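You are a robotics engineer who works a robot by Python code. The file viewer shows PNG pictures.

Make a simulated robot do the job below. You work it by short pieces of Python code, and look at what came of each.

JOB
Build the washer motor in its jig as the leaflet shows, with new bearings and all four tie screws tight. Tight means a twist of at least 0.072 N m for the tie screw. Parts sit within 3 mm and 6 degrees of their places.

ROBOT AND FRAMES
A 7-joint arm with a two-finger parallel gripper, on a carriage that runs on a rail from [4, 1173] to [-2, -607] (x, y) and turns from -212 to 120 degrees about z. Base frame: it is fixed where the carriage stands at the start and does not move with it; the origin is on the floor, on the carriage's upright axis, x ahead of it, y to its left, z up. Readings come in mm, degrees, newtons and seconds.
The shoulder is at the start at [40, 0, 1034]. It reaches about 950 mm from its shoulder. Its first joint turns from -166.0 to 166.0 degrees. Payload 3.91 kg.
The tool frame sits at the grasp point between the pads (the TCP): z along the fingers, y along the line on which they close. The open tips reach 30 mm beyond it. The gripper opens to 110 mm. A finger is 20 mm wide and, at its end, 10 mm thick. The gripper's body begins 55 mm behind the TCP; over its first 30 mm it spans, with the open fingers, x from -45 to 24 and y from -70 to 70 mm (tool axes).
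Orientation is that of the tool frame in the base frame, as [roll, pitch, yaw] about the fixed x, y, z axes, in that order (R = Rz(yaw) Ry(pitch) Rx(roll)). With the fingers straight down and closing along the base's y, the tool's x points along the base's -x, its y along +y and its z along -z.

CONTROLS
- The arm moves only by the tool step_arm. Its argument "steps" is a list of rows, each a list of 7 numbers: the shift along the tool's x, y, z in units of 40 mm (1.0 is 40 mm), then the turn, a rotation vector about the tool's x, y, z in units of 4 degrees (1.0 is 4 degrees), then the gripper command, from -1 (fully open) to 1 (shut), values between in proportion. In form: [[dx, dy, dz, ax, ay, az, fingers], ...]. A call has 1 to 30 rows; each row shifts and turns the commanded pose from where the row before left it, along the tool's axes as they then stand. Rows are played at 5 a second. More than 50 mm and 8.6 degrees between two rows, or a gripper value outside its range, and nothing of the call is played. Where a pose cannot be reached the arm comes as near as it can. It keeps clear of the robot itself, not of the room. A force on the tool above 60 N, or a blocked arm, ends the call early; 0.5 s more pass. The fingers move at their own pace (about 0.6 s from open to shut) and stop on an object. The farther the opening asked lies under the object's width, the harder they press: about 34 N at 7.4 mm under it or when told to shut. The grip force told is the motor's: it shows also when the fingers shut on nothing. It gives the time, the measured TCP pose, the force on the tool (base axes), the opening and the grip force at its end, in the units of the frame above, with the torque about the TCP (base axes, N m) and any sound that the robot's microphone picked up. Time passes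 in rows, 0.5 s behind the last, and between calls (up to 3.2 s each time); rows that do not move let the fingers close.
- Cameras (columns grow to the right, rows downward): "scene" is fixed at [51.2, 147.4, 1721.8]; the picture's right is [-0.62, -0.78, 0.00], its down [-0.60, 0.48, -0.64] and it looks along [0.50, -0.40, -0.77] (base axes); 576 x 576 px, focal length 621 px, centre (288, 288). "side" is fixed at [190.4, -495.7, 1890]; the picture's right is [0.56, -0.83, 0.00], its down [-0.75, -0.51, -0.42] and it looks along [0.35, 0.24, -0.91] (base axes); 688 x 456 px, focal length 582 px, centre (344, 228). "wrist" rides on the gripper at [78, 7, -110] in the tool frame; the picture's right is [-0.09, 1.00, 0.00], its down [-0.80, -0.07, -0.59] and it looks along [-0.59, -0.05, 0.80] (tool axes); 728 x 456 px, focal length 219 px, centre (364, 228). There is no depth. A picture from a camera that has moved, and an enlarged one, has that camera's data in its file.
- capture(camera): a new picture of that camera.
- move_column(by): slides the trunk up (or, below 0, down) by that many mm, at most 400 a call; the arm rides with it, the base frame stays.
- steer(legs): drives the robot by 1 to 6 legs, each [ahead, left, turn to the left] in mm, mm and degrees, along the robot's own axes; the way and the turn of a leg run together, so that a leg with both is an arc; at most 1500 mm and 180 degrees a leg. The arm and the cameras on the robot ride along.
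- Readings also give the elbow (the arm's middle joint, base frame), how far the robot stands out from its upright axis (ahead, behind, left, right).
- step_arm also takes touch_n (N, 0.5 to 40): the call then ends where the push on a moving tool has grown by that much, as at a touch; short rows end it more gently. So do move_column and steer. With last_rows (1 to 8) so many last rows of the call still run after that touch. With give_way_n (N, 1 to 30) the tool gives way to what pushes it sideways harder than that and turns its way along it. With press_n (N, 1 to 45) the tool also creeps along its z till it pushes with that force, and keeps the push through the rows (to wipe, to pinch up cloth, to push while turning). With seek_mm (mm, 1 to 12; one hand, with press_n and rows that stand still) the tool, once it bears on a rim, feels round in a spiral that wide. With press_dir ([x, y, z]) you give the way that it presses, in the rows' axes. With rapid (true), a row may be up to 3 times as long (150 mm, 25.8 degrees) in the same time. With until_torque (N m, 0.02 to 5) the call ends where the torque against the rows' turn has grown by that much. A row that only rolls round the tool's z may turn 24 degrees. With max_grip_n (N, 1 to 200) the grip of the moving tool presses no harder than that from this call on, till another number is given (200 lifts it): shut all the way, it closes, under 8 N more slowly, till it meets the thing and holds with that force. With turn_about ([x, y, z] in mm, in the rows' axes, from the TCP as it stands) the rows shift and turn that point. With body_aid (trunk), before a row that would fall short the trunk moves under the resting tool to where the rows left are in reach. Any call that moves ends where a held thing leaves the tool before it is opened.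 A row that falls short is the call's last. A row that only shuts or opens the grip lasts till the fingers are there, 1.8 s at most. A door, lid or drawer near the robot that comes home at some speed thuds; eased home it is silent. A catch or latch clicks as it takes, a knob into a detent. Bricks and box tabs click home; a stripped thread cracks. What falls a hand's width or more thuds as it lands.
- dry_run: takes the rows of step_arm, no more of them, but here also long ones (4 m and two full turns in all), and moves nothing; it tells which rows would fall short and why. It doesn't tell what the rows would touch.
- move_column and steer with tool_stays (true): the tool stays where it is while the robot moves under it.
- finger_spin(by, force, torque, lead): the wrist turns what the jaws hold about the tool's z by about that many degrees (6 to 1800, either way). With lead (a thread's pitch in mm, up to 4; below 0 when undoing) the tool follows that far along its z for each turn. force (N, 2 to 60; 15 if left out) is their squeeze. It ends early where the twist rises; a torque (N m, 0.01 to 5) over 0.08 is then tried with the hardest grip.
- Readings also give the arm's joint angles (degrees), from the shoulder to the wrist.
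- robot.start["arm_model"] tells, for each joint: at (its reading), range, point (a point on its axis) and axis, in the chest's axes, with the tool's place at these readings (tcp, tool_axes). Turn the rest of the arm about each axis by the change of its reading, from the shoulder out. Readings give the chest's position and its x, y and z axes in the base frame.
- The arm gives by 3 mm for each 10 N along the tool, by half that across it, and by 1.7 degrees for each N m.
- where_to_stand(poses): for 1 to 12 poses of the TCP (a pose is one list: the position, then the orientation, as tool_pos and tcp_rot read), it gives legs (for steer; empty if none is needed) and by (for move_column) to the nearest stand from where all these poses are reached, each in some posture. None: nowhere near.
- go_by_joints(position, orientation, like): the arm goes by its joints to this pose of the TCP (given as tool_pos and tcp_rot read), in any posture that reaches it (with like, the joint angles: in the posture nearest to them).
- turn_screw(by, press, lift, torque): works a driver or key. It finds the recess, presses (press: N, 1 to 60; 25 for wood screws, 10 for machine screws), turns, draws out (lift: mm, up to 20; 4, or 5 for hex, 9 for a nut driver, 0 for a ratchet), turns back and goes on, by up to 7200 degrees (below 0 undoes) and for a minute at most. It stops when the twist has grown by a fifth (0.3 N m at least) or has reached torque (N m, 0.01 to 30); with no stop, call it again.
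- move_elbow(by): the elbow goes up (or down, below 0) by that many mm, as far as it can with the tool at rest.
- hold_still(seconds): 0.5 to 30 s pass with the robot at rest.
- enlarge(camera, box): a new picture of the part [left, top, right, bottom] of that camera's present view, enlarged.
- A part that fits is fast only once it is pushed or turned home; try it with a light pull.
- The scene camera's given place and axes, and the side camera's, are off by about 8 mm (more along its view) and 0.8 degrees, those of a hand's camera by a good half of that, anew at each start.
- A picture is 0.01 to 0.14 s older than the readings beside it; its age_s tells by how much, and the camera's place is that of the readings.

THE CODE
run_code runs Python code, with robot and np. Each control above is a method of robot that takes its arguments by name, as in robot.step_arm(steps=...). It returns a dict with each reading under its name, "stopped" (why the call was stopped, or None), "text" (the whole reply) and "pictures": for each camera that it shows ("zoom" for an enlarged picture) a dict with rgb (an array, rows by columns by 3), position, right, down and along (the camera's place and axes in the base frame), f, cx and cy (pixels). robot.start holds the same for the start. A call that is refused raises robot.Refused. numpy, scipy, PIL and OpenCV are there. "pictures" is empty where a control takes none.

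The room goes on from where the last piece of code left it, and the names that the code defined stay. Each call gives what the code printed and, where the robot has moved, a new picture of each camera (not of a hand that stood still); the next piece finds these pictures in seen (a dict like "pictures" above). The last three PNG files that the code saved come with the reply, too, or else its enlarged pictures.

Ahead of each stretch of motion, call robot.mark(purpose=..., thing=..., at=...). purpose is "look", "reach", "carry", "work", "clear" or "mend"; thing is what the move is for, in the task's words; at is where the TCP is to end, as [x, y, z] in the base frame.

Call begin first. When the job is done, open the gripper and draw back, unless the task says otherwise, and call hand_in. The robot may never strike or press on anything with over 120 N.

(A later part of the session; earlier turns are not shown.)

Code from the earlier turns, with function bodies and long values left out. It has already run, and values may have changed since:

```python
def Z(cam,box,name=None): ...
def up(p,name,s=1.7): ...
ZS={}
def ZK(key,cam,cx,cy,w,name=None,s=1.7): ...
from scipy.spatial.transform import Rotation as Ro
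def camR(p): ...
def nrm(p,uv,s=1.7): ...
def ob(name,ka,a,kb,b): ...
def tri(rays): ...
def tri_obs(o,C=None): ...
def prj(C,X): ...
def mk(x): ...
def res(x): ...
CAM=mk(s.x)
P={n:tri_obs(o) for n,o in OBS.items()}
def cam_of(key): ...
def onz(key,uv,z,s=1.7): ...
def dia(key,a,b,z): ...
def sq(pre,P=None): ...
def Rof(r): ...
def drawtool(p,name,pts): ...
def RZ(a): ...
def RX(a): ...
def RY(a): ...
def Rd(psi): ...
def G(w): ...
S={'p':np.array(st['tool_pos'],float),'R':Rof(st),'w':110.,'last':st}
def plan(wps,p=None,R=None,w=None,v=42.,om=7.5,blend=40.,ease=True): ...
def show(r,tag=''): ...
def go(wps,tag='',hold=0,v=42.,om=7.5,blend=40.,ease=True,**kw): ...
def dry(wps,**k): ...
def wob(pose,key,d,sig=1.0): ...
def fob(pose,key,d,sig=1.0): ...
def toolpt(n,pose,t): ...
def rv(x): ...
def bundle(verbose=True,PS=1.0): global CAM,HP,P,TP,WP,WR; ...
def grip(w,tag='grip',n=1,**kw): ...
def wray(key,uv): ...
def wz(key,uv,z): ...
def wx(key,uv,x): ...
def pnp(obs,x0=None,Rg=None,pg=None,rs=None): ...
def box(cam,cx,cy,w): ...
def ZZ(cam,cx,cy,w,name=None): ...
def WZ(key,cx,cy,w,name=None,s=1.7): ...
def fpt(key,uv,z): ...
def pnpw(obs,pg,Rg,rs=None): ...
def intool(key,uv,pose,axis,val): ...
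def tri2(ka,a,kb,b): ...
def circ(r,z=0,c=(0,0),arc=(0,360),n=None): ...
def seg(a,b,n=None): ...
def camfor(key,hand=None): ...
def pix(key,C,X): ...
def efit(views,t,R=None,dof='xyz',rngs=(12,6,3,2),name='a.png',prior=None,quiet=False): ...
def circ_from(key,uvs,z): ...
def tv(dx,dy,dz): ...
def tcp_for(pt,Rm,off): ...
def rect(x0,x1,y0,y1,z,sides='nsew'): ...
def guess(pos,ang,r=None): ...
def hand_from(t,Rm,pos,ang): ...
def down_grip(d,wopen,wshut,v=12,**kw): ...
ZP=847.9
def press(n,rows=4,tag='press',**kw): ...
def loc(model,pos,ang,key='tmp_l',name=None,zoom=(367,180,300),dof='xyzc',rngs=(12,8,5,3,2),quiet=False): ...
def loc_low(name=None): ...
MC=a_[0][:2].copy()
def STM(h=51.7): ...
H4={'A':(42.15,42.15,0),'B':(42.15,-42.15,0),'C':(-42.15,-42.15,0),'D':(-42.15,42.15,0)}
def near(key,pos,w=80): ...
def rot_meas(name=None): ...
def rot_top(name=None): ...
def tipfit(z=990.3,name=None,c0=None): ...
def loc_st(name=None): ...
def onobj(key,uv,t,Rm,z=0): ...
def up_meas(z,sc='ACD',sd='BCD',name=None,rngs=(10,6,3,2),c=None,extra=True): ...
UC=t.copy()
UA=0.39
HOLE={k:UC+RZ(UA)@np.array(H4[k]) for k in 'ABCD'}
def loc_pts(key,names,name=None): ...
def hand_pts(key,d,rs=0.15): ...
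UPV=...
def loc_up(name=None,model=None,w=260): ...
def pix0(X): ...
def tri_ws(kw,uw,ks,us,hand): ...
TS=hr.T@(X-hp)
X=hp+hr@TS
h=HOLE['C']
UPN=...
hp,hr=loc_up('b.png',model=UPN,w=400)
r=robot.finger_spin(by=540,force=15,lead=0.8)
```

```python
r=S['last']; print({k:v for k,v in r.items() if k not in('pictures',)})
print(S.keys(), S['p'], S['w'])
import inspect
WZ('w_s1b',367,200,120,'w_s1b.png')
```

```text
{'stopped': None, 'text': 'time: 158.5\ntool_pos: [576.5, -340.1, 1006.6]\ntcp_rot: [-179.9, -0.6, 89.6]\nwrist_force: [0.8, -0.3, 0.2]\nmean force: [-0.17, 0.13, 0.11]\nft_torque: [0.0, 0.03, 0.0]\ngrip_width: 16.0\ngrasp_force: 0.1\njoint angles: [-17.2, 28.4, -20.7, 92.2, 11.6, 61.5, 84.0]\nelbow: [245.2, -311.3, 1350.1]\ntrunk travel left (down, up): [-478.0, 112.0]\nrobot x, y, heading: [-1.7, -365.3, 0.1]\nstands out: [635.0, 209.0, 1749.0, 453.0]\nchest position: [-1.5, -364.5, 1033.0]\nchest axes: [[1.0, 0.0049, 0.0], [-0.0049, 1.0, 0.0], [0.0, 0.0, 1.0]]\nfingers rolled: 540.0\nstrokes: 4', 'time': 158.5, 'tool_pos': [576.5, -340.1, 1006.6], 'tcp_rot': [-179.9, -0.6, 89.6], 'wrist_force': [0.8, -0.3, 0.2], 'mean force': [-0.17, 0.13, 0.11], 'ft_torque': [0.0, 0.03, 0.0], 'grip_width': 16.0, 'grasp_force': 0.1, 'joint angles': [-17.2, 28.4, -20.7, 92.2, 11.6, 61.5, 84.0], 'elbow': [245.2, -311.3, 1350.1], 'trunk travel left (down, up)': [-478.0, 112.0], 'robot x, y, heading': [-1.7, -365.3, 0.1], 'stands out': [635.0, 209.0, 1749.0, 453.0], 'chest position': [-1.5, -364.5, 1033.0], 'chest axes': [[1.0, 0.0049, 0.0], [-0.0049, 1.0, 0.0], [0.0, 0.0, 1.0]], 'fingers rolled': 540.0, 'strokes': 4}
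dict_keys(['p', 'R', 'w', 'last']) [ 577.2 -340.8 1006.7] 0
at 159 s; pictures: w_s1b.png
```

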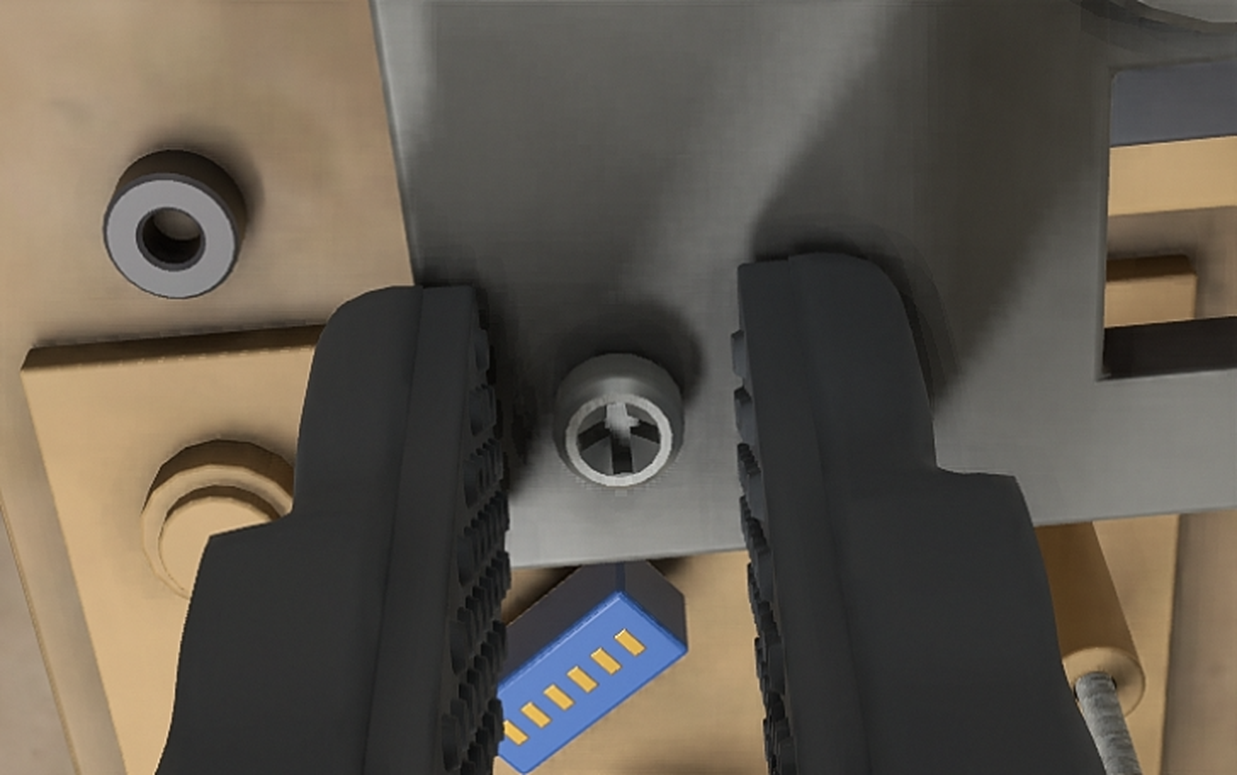

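```python
print(len(UPV),len(UPN)); print(HOLE); print(UC,UA)
WZ('w_s1c',380,170,330,'w_s1c.png')
```

```text
10 7
{'A': array([ 660.39, -256.07,  974.75]), 'B': array([ 660.96, -340.37,  974.75]), 'C': array([ 576.66, -340.95,  974.75]), 'D': array([ 576.09, -256.65,  974.75])}
[ 618.52 -298.51  974.75] 0.39
at 159 s; pictures: w_s1c.png
```

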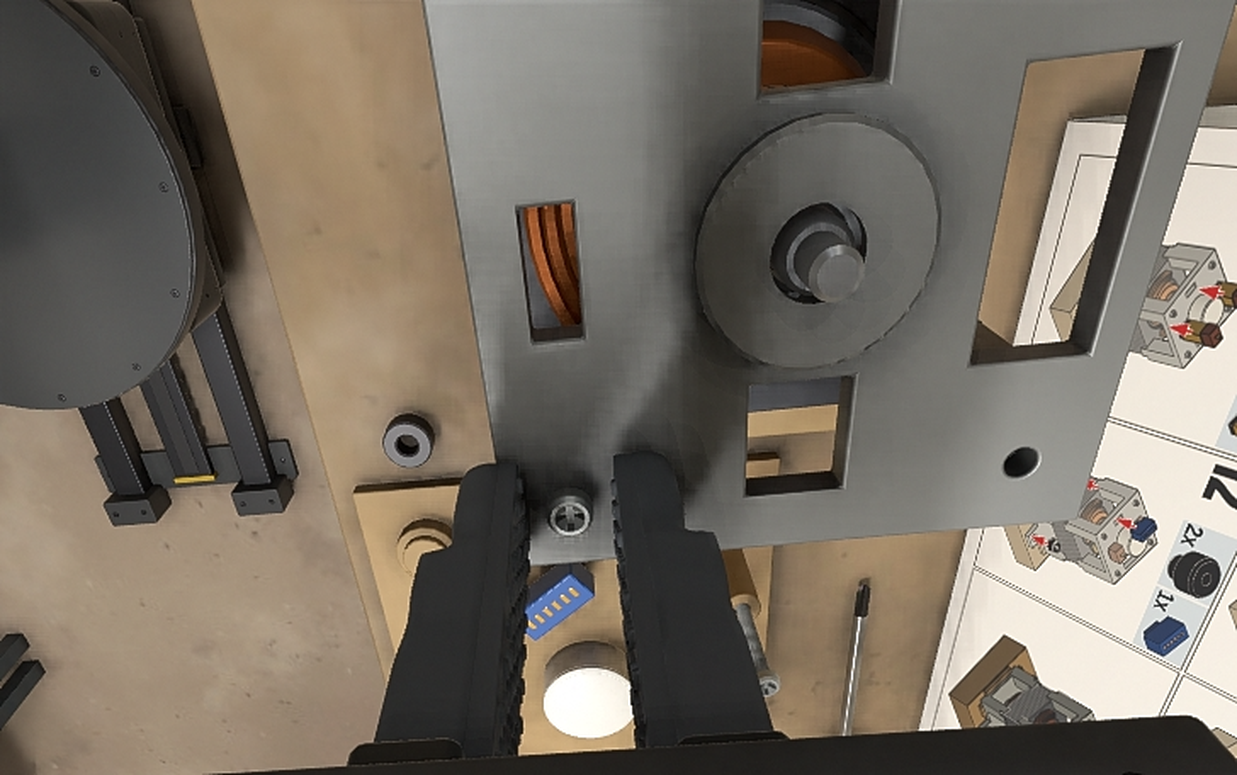

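```python
r=S['last']; S['R']=Rof(r); S['w']=16
def L(x,y,z=0): return UC+RZ(UA)@np.array([x,y,z])
hp,hr=hand_pts('w_s1c',[(L(-46.6,10.75),(516,206)),(L(-37.3,10.75),(576,200)),(L(-46.6,-10.75),(530,345)),(L(-37.3,-10.75),(585,338)),
 (L(-9.3,-22),(750,384)),(L(9.3,-22),(856,375)),(L(-9.3,-44.2),(745,496)),(L(9.3,-44.2),(846,489)),(L(-9.3,22),(757,98)),(L(9.3,22),(892,82)),(HOLE['B'],(1021,462))],rs=0.3)
print(hp, np.degrees(Ro.from_matrix(hr@Rd(-90).T).as_rotvec()))
def headz(key,uv,hole,hand):
    C=camfor(key,hand); d=C[1].T@np.r_[nrm(ZS[key],uv),1]
    s=((hole[:2]-C[0][:2])@d[:2])/(d[:2]@d[:2]); X=C[0]+s*d
    return X, X[2]-974.75
print(headz('w_s1b',(620,438),HOLE['C'],(hp,hr)))
print('tips',(hp+hr@np.array([0,0,30])))
```

```text
res [ 0.09  1.5  -0.77  0.98  2.43 -1.23  1.35  0.39 -1.01  1.92 -0.26  0.75 -0.08  0.63 -3.18 -0.9   2.68 -2.56 -2.27 -1.72  0.73  0.91 -0.18  0.13 -0.59]
[ 575.76 -341.02 1006.17] [ 0.47  0.24 -0.52]
(array([ 575.83, -340.89,  980.94]), np.float64(6.186905112995191))
tips [ 575.64 -340.78  976.17]
at 159 s; pictures: none, as the robot has not moved
```

```python
robot.mark(purpose='work',thing='tie screw',at=[576.5,-340.5,1006])
r=robot.finger_spin(by=1300,force=15,torque=0.11,lead=0.25)
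S['last']=r; S['R']=Rof(r); S['p']=np.array(r['tool_pos']); S['w']=r['grip_width']
print(r['text']); print(r['stopped'])
WZ('w_s1b',367,200,120,'w_s1b.png')
```

```text
time: 217.3
tool_pos: [576.4, -339.9, 1003.5]
tcp_rot: [-179.4, -1.2, 46.2]
wrist_force: [0.0, -0.4, 0.7]
mean force: [-0.2, 0.34, -0.06]
ft_torque: [-0.03, 0.02, -0.03]
grip_width: 15.5
grasp_force: 0.1
joint angles: [-23.7, 29.7, -30.2, 92.7, 17.9, 61.9, 122.4]
elbow: [243.9, -292.3, 1349.7]
trunk travel left (down, up): [-478.0, 112.0]
robot x, y, heading: [-1.7, -365.3, 0.1]
stands out: [662.0, 209.0, 1749.0, 453.0]
chest position: [-1.5, -364.5, 1033.0]
chest axes: [[1.0, 0.0049, 0.0], [-0.0049, 1.0, 0.0], [0.0, 0.0, 1.0]]
fingers rolled: 934.0
strokes: 8
stopped: the twist at the wrist rose to the torque asked for
the twist at the wrist rose to the torque asked for
at 217 s; pictures: scene, wrist, side, w_s1b.png
```

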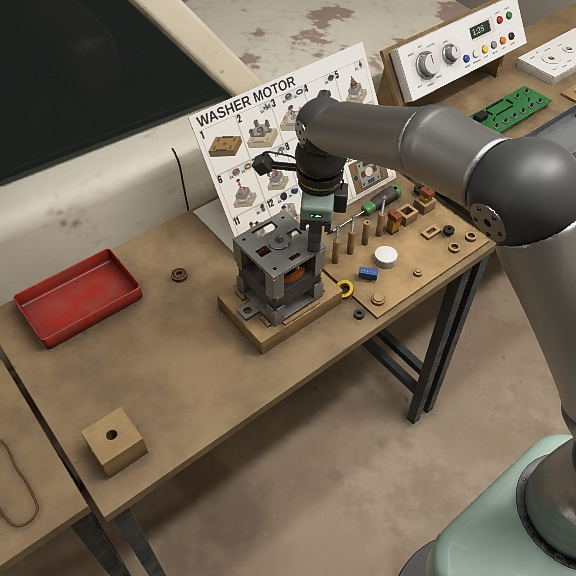

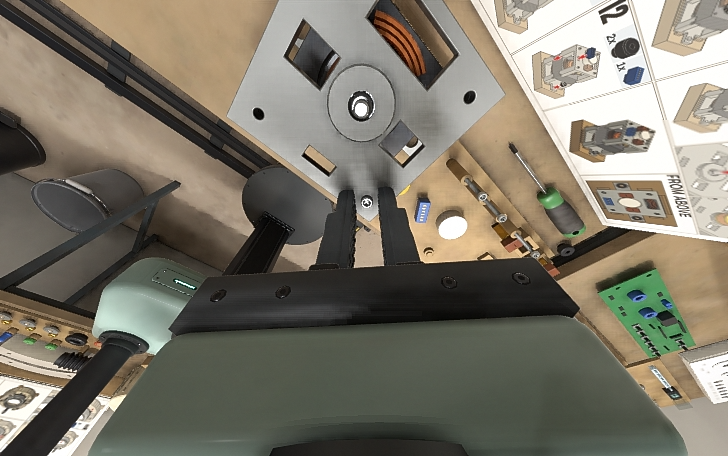

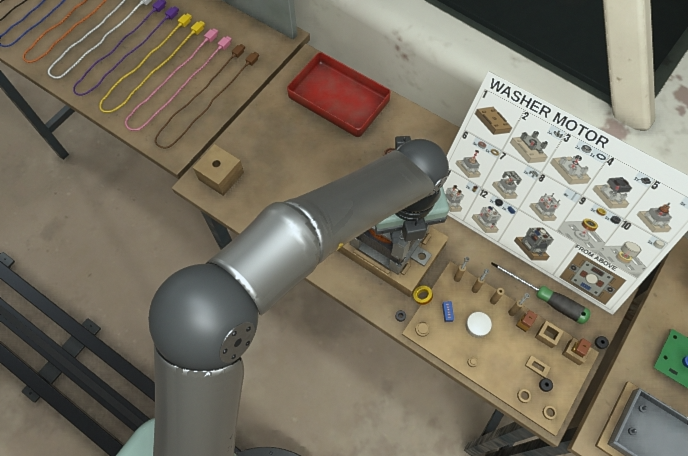

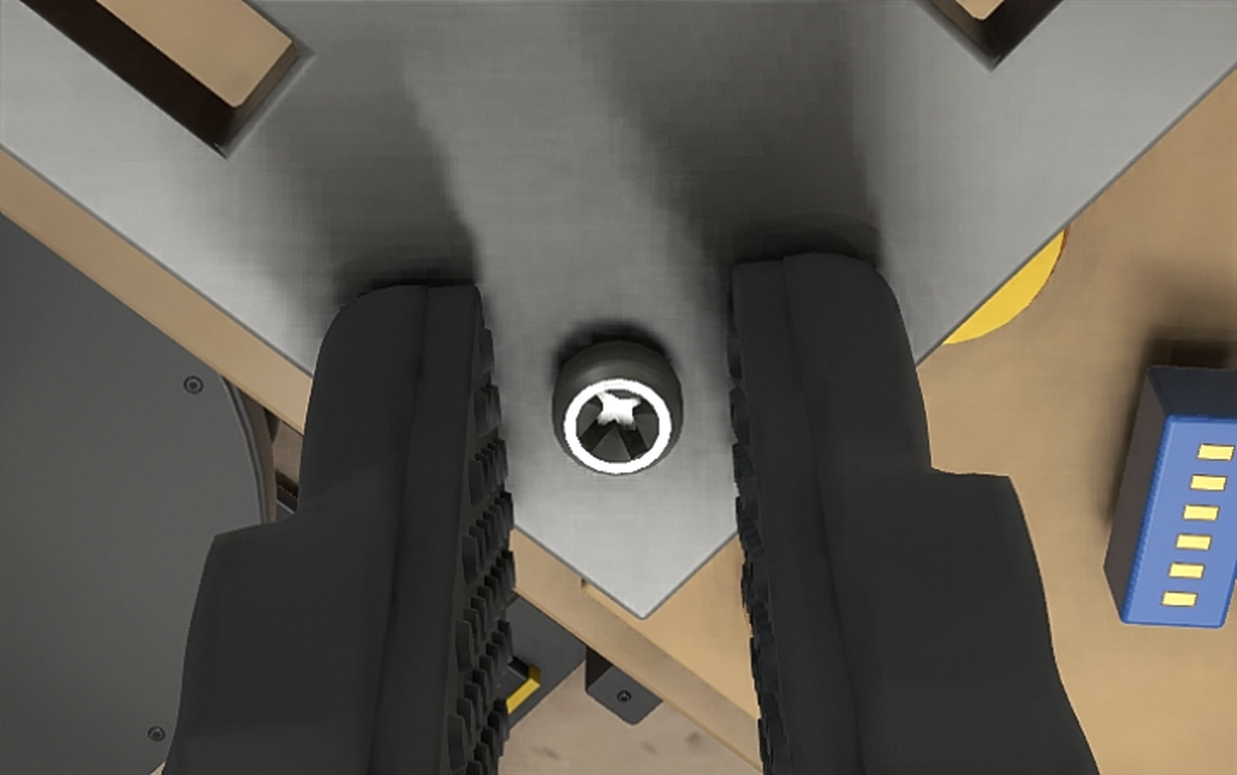

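```python
def psi_of(Rm):
    best=min(np.arange(-180,180,0.1),key=lambda p:np.linalg.norm(Rd(p)-Rm)); return best
print(psi_of(S['R']))
hp,hr=loc_up('a.png',w=300)
print(np.degrees(Ro.from_matrix(hr@Rd(psi_of(hr)).T).as_rotvec()))
print(headz('w_s1b',(618,426),HOLE['C'],(hp,hr)))
print('tips',(hp+hr@np.array([0,0,30])))
```

```text
-133.80000000000263
fit [60.35  1.75 31.39] rot [ 0.    0.   -0.01] inl 128 / 240
hand [ 575.36 -341.55 1004.99] read [576.4, -339.9, 1003.5]
[ 1.29 -0.24 -0.  ]
(array([ 576.18, -340.41,  979.83]), np.float64(5.084879261005426))
tips [ 575.49 -340.88  975.  ]
at 217 s; pictures: a.png
```

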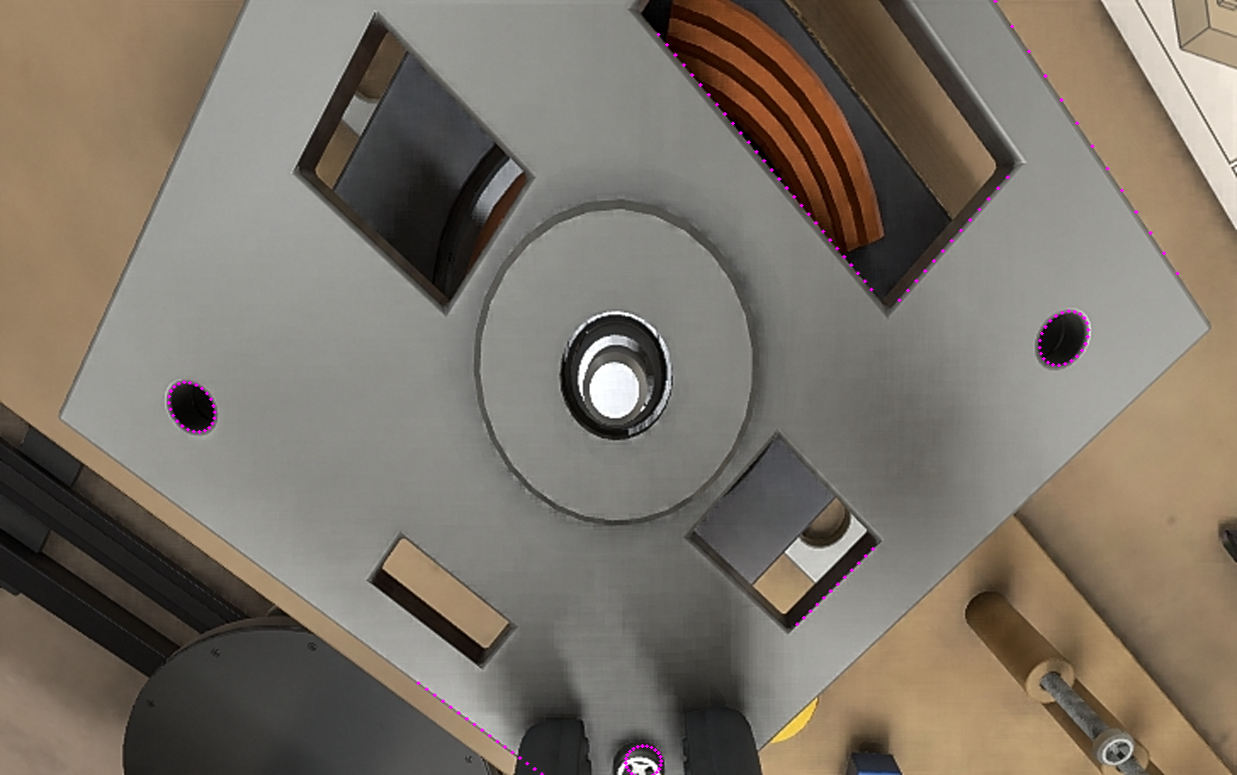

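```python
def rect(x0,x1,y0,y1,z=0):
    return [seg((x0,y0,z),(x1,y0,z)),seg((x1,y0,z),(x1,y1,z)),seg((x1,y1,z),(x0,y1,z)),seg((x0,y1,z),(x0,y0,z))]
for e in UPV: print(e[0][0].round(1),e[0][-1].round(1),len(e[0]))
```

```text
[45.2 42.2  0. ] [45.1 41.3  0. ] 24
[ 45.2 -42.2   0. ] [ 45.1 -43.    0. ] 24
[-39.  -42.2   0. ] [-39.2 -43.    0. ] 24
[-39.   42.2   0. ] [-39.2  41.3   0. ] 24
[ 55.8 -46.9   0. ] [55.8 46.9  0. ] 30
[-55.8 -51.3   0. ] [-55.8  -4.5   0. ] 30
[ 4.5 55.8  0. ] [51.3 55.8  0. ] 30
[ 29.  -18.6   0. ] [29.  18.6  0. ] 29
[ 30.6 -22.3   0. ] [ 47.4 -22.3   0. ] 13
[ -7.7 -44.2   0. ] [  7.7 -44.2   0. ] 12
at 217 s; pictures: none, as the robot has not moved
```

```python
UPF=[circ(3.15,0,(42.15*a,42.15*b)) for a,b in((1,1),(1,-1),(-1,1),(-1,-1))]
UPO=rect(-55.8,55.8,-55.8,55.8)
UPW=rect(-9.3,9.3,22,44.2)+rect(-9.3,9.3,-44.2,-22)+rect(-46.6,-37.3,-10.75,10.75)+rect(29,49,-22.3,22.3)
WZ('w_t',367,140,330); WZ('w_h',367,200,120)
t0,Rg=guess(UC,UA)
t,Rm=efit([('w_t',UPF[:3]+UPO+UPW)],t0,Rg,'xyzabc',rngs=(12,8,4,2,1.5),name='a.png')
hp,hr=hand_from(t,Rm,UC,UA); print(hp,np.degrees(Ro.from_matrix(hr@Rd(psi_of(hr)).T).as_rotvec()))
print(headz('w_h',(618,426),HOLE['C'],(hp,hr)))
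print('tips',(hp+hr@np.array([0,0,30])))
# compare with the head on an unused screw: top ring radius
C=camfor('w_h',(hp,hr))
for z in (979,980,981):
    pts=[]
    for uv in [(563,427),(672,427),(618,379),(618,475)]:
        d=C[1].T@np.r_[nrm(ZS['w_h'],uv),1]; pts.append(C[0]+d*(z-C[0][2])/d[2])
    pts=np.array(pts); print(z,pts.mean(0),np.linalg.norm(pts[0]-pts[1]))
for uv in [(618,341)]:
    d=C[1].T@np.r_[nrm(ZS['w_h'],uv),1]
    for z in (974.75,975.75,976.75):
        X=C[0]+d*(z-C[0][2])/d[2]; print('bottom rim',z,X,np.linalg.norm((X-HOLE['C'])[:2]))
```

```text
fit [60.3   1.77 31.67] rot [ 0.01 -0.02  0.05] inl 266 / 423
[ 575.32 -341.55 1005.15] [ 1.29 -0.42 -0.05]
(array([ 576.19, -340.42,  979.93]), np.float64(5.184318089938984))
tips [ 575.54 -340.87  975.16]
979 [ 575.72 -340.82  979.  ] 7.465374195575944
980 [ 576.13 -340.46  980.  ] 7.4105923443151305
981 [ 576.54 -340.09  981.  ] 7.355810493054469
bottom rim 974.75 [ 579.02 -337.9   974.75] 3.85148027518016
bottom rim 975.75 [ 579.39 -337.56  975.75] 4.347107519045062
bottom rim 976.75 [ 579.77 -337.23  976.75] 4.8442015946061705
at 217 s; pictures: a.png
```

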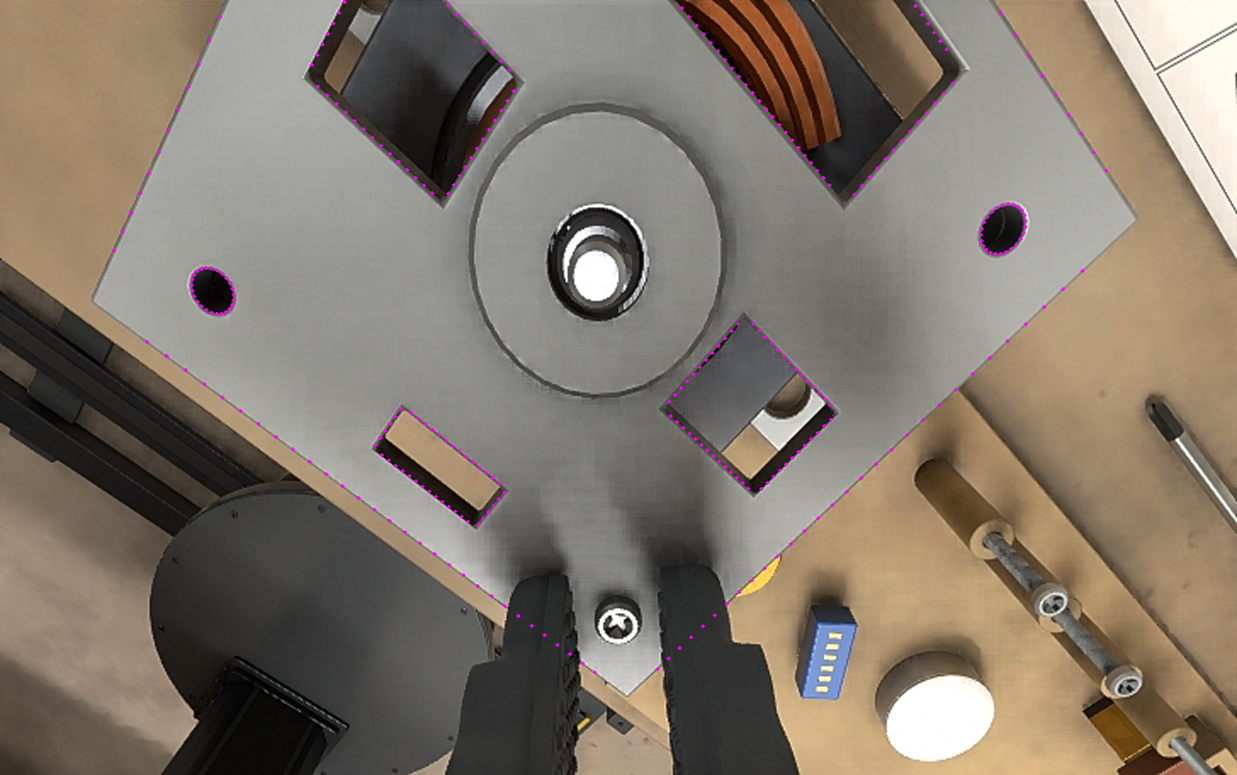

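```python
S['p']=np.array([576.4,-340.6,1005.0]); S['R']=Rof(S['last'])
h=P['scr1']; tgt=np.array([h[0],h[1],h[2]+37])
robot.mark(purpose='reach',thing='tie screw',at=list(map(float,h+[0,0,24.8])))
wps=[(S['p']+[0,0,22],S['R'],16),(np.array([615,-415,1022.]),Rd(-100),18),(np.array([h[0],h[1],985.]),Rd(-90),18),(tgt,Rd(-90),18)]
print(dry(wps) if 'dry' in globals() else '')
go(wps,'to scr1',hold=1)
WZ('w_a',367,190,120,'w_a.png'); WZ('w_b',367,150,330,'w_b.png')
```

```text
9 every row is in reach
None
to scr1 pos [632.8, -449.4, 948.7] cmd [ 632.44 -449.04  949.62] rot err [ 0.1  0.3 -0.1] F [-0.4, -0.2, -0.1] T [0.02, 0.01, -0.02] w 17.7 gf 0.0 stopped None
   > joints allow a turn about the tool's z of: [120.0, -290.0]
at 220 s; pictures: scene, wrist, side, w_a.png, w_b.png
```

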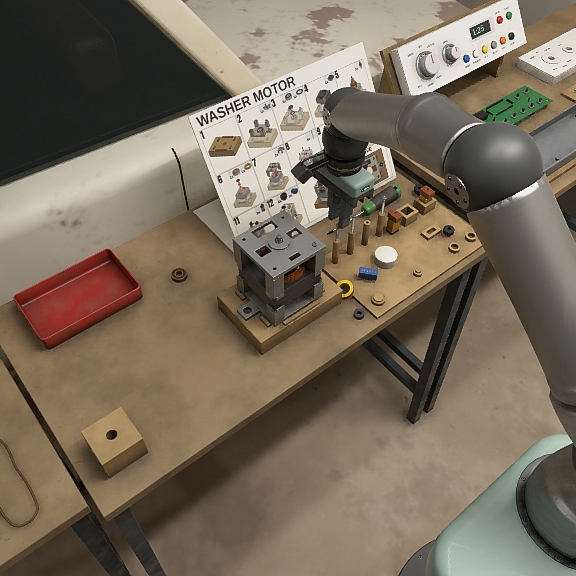

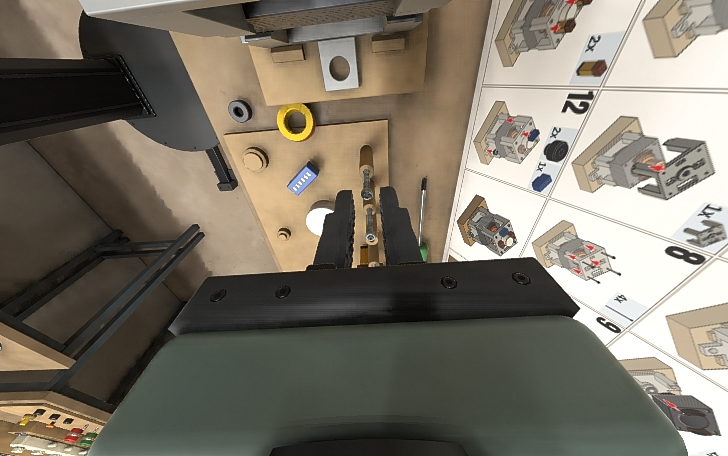

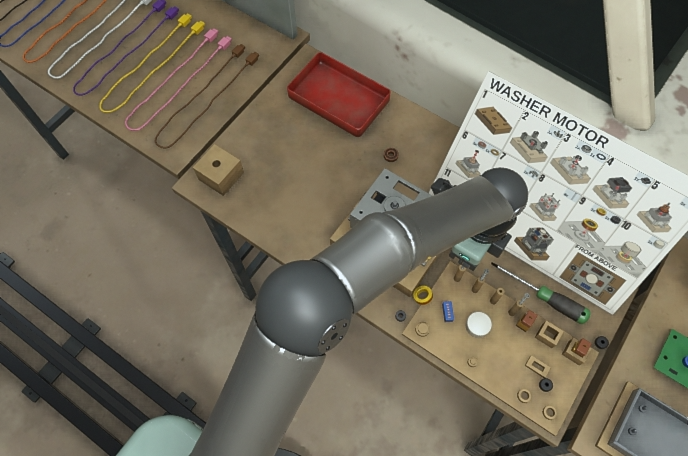

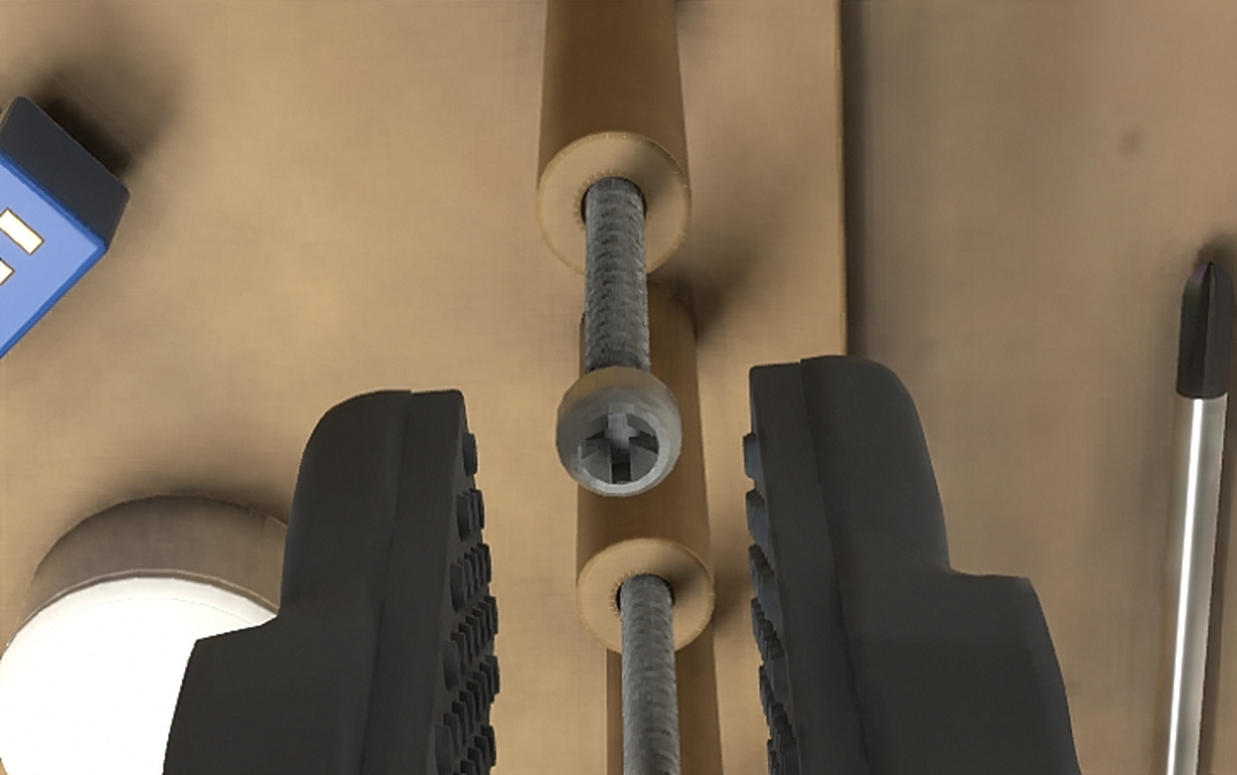

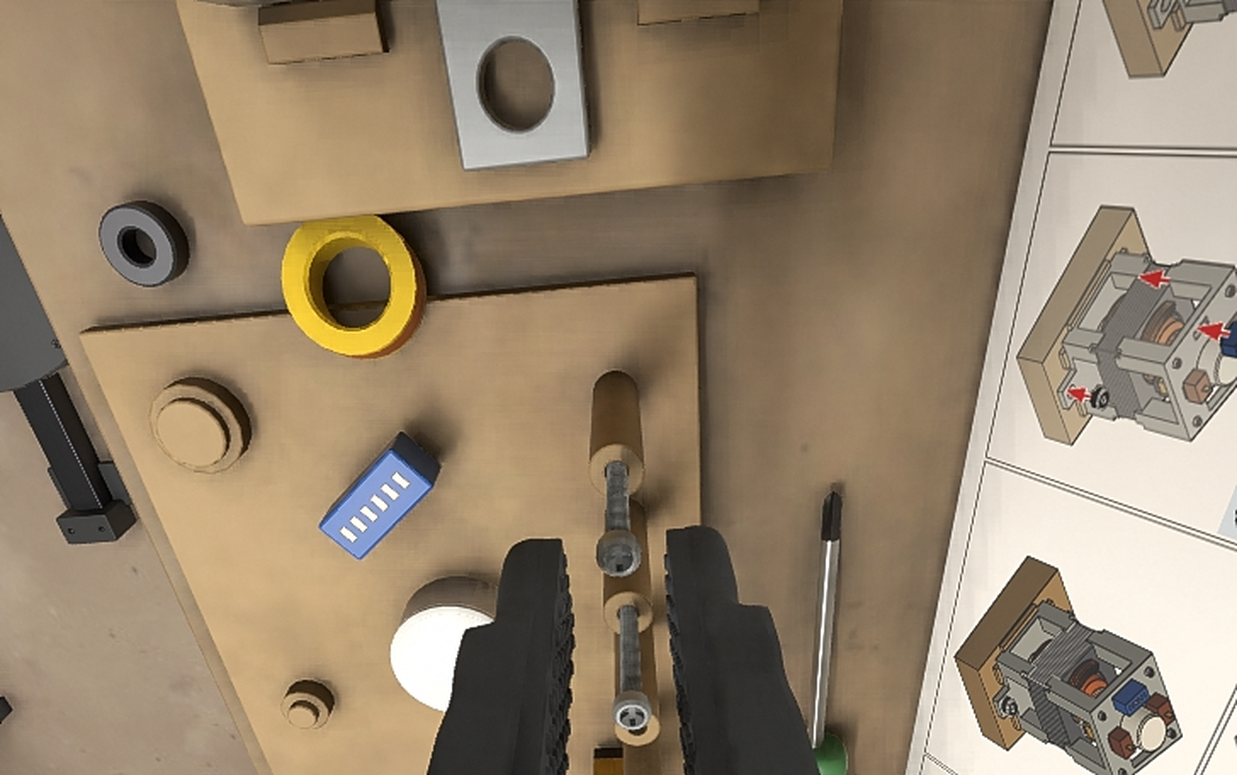

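```python
print({k:np.round(v,1) for k,v in P.items()})
ear_m=np.array([MC[0],MC[1],0])+RZ(0.27)@np.array([0,-74.4,0])+[0,0,ZP]
t1=np.r_[P['scr1'][:2],869.5]; t2=np.r_[P['scr2'][:2],869.5]
hp,hr=hand_pts('w_b',[('scr1',(619,558)),('scr2',(632,716)),(t1,(616,468)),(t2,(627,610)),(ear_m,(516,83))],rs=0.2)
print(hp,np.degrees(Ro.from_matrix(hr@Rd(-90).T).as_rotvec()))
print('head in tool',hr.T@(P['scr1']-hp)); 
z=(hr.T@(P['scr1']-hp))[2]
print(wz('w_a',(620,450),z))
HB={'w_b1':(hp,hr)}; ZS['w_b1']=ZS['w_b']
WZ('w_coil1',280,128,120,'w_coil1.png'); HB['w_coil1']=(hp,hr)
WZ('w_con1',303,178,120,'w_con1.png'); HB['w_con1']=(hp,hr)
ZK('sc_h1','scene',280,255,96,'sc_h1.png')
```

```text
{'lowA': array([595.4, -56.5, 839. ]), 'lowB': array([ 591.3, -140.5,  838.9]), 'lowC': array([ 507.2, -136.5,  838.8]), 'lowD': array([511.3, -52.3, 838.8]), 'earP': array([555.1, -22.2, 808.2]), 'earM': array([ 547.7, -170.7,  808.3]), 'earP1': array([569.1,  -9.2, 807.8]), 'earP2': array([542. ,  -8.4, 808. ]), 'earM1': array([ 560.4, -185. ,  807.8]), 'earM2': array([ 533.3, -183.6,  807.8]), 'seat': array([551.2, -96.6, 815. ]), 'jigA': array([ 685.9, -204.5,  839.8]), 'jigB': array([ 685.3, -393.7,  840. ]), 'jigC': array([ 550.1, -393.2,  839.8]), 'jigD': array([ 550.6, -204.1,  839.8]), 'jigH': array([ 618. , -298.9,  840.3]), 'jigDb': array([ 550.7, -203.9,  801.8]), 'stA': array([727.1,  84.7, 852.2]), 'stB': array([745.3,   2.5, 852.1]), 'stC': array([663.1, -15.8, 851.9]), 'stD': array([644.9,  66.6, 851.9]), 'stcA': array([734.2,  96.4, 851.5]), 'stcB': array([756.7,  -5.1, 851.8]), 'stcC': array([656.2, -27.2, 851.5]), 'stcCb': array([656. , -27.4, 812.3]), 'upA': array([747.9, -98.7, 864.9]), 'upB': array([ 728.4, -180.7,  864.9]), 'upC': array([ 646.5, -161.2,  864.7]), 'upD': array([666.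 , -79.1, 864.7]), 'upH': array([ 697.2, -130. ,  868.8]), 'upcA': array([764.2, -88.7, 864.7]), 'upcB': array([ 738.1, -197.4,  864.5]), 'upcC': array([ 630.1, -171.4,  864.6]), 'upcD': array([655.4, -63.3, 864.7]), 'rotT': array([551. ,  82.5, 980.2]), 'rbD': array([516.5, 116.8, 851.7]), 'rbC': array([516.5,  48.1, 851.5]), 'rbCb': array([516.7,  48.1, 801.7]), 'rbDb': array([516.5, 117.2, 801.6]), 'wave': array([ 522.4, -329.5,  803.3]), 'brass': array([ 505.4, -359.5,  804.6]), 'mag': array([ 507.4, -398.5,  810.4]), 'coil': array([ 566.9, -412.7,  809.7]), 'bdD': array([ 479.7, -419.2,  807.4]), 'peg1': array([ 507.2, -446.8,  819.9]), 'bdA': array([ 657.6, -419.9,  807.4]), 'scr1': array([ 632.4, -449. ,  912.6]), 'scr2': array([ 632.4, -489.2,  912.7]), 'scr3': array([ 632.1, -529.3,  912.7]), 'scr4': array([ 632.2, -569.5,  912.5]), 'cap': array([ 571.4, -528.6,  829.2]), 'dtip': array([ 704.4, -490.7,  796.3]), 'brgK': array([ 505.8, -516.5,  820.1]), 'brgO': array([ 502.4, -587.1,  818.2]), 'rub1': array([ 543.2, -681.4,  826.1]), 'rh1': array([ 506.5, -659.5,  817.5]), 'rh2': array([ 506. , -709.4,  817.6]), 'peg2': array([ 506.9, -554. ,  819.8]), 'rub2': array([ 673.6, -732.4,  819.3]), 'dhole': array([ 696. , -678.3,  832.7])}
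res [-1.56 -2.22 -0.34 -1.19  0.02  1.97  1.14  3.01  1.06 -0.6  -1.69 -1.11 -0.84]
[ 632.42 -451.24  948.15] [-0.22  0.27 -0.21]
head in tool [ 2.34  0.18 35.52]
[ 1.41  0.43 35.52]
at 220 s; pictures: w_coil1.png, w_con1.png, sc_h1.png
```

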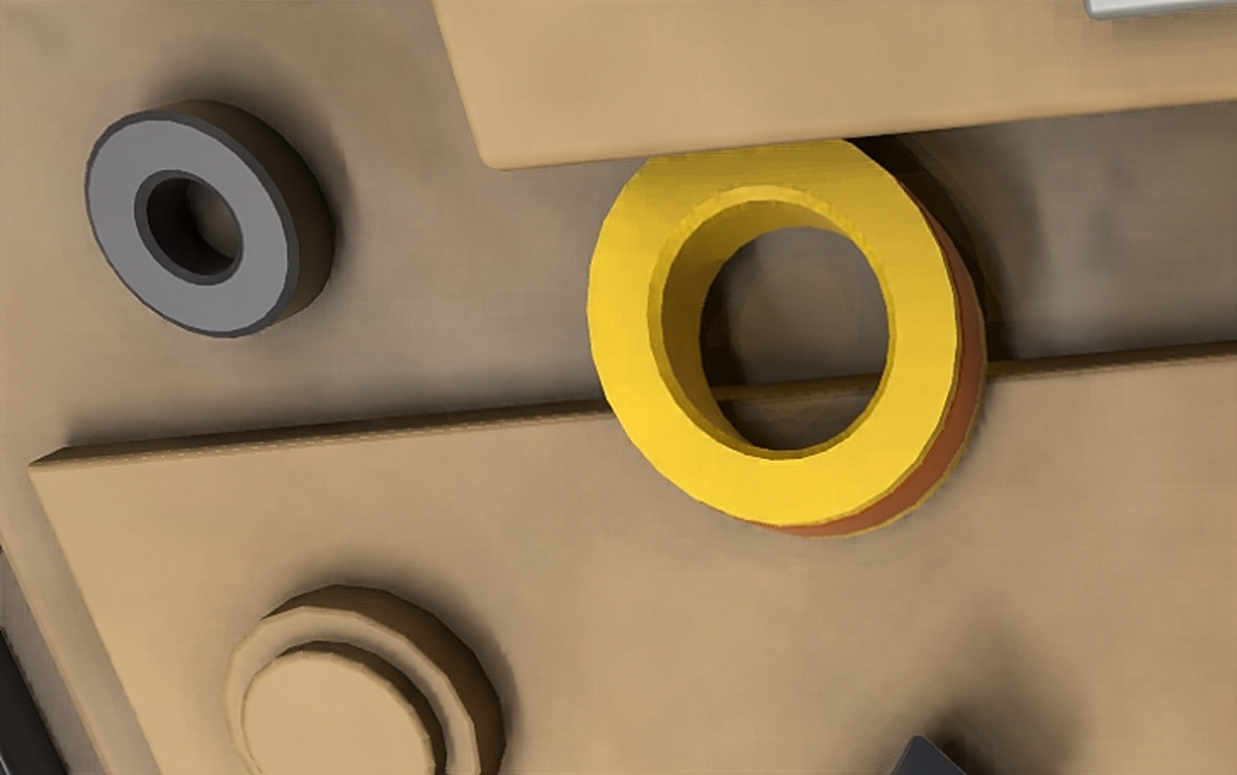

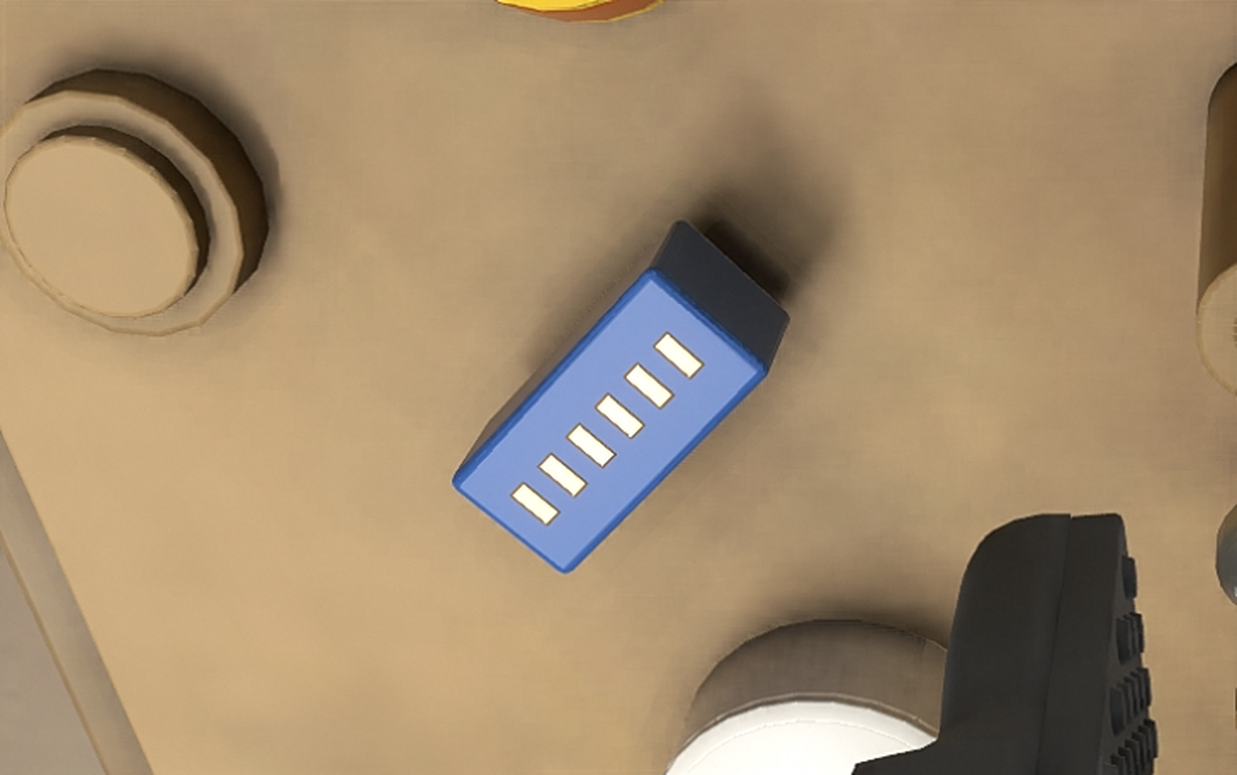

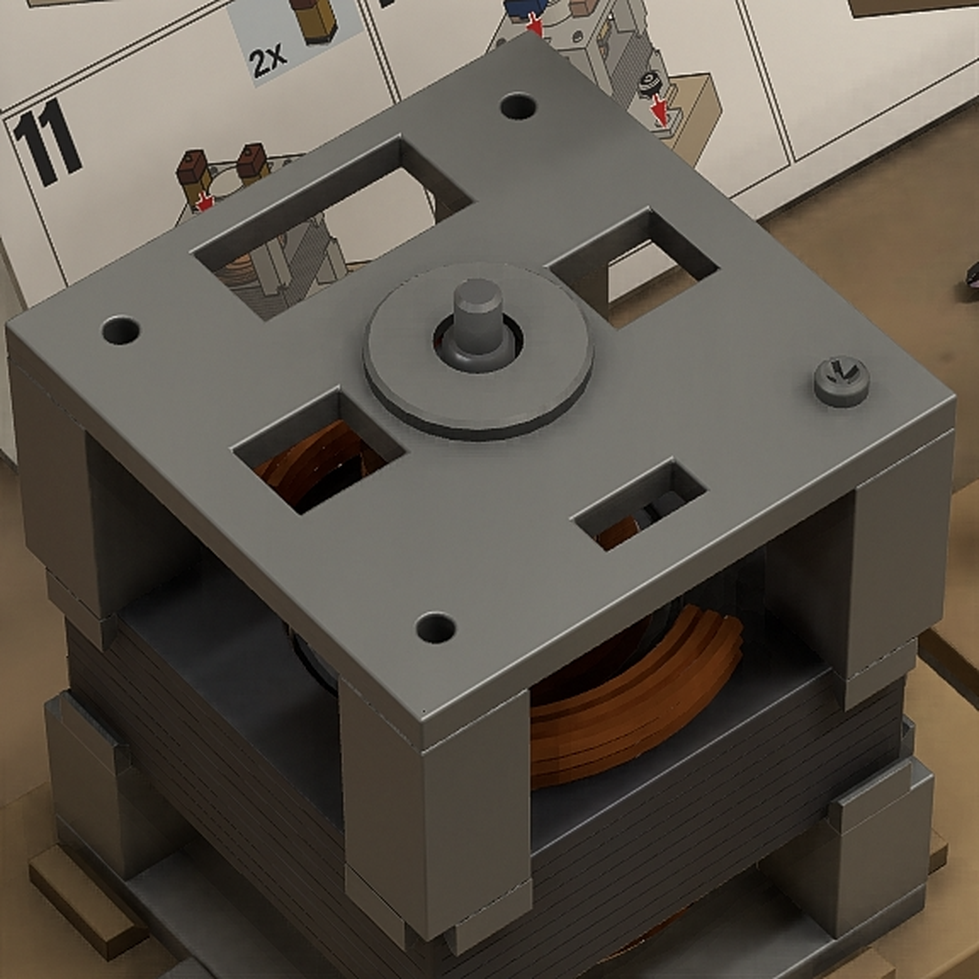

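```python
C=CAM['scene'] if 'scene' in CAM else CAM[cam_of('sc_h1')]
def headz_f(key,uv,hole):
    C=CAM[cam_of(key)]; d=C[1].T@np.r_[nrm(ZS[key],uv),1]
    s=((hole[:2]-C[0][:2])@d[:2])/(d[:2]@d[:2]); X=C[0]+s*d; return X,X[2]-974.75
print(headz_f('sc_h1',(843,370),HOLE['C']))
for n,uv in (('A',(120,330)),('B',(517,105)),('D',(435,627))): print(n,headz_f('sc_h1',uv,HOLE[n]))
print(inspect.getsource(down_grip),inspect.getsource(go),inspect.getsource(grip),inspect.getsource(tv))
down_grip((1.5,0.4,10.7),18,0)
WZ('w_a',367,200,120,'w_a.png')
```

```text
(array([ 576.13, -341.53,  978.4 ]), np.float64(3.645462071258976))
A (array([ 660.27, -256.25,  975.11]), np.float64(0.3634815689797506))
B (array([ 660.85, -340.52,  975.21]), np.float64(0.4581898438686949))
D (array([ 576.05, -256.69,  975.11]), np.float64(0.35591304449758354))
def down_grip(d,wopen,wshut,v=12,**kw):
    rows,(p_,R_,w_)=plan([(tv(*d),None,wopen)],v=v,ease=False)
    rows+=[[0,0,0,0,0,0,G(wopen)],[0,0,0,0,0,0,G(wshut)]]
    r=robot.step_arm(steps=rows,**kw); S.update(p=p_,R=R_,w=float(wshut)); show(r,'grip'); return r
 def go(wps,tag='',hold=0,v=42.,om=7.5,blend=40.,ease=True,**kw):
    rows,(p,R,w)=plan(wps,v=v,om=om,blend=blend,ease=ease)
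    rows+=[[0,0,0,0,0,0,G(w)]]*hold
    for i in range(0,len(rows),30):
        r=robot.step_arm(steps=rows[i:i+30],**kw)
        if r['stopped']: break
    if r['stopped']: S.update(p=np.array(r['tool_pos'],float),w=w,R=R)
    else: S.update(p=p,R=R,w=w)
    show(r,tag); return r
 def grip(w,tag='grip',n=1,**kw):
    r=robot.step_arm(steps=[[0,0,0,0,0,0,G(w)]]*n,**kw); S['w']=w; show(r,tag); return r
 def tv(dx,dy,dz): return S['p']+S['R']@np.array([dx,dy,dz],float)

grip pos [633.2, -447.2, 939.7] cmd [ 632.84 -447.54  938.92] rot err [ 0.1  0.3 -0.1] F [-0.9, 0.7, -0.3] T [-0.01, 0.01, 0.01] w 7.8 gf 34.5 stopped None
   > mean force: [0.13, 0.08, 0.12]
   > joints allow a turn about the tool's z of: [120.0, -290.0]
at 221 s; pictures: scene, wrist, side, w_a.png
```

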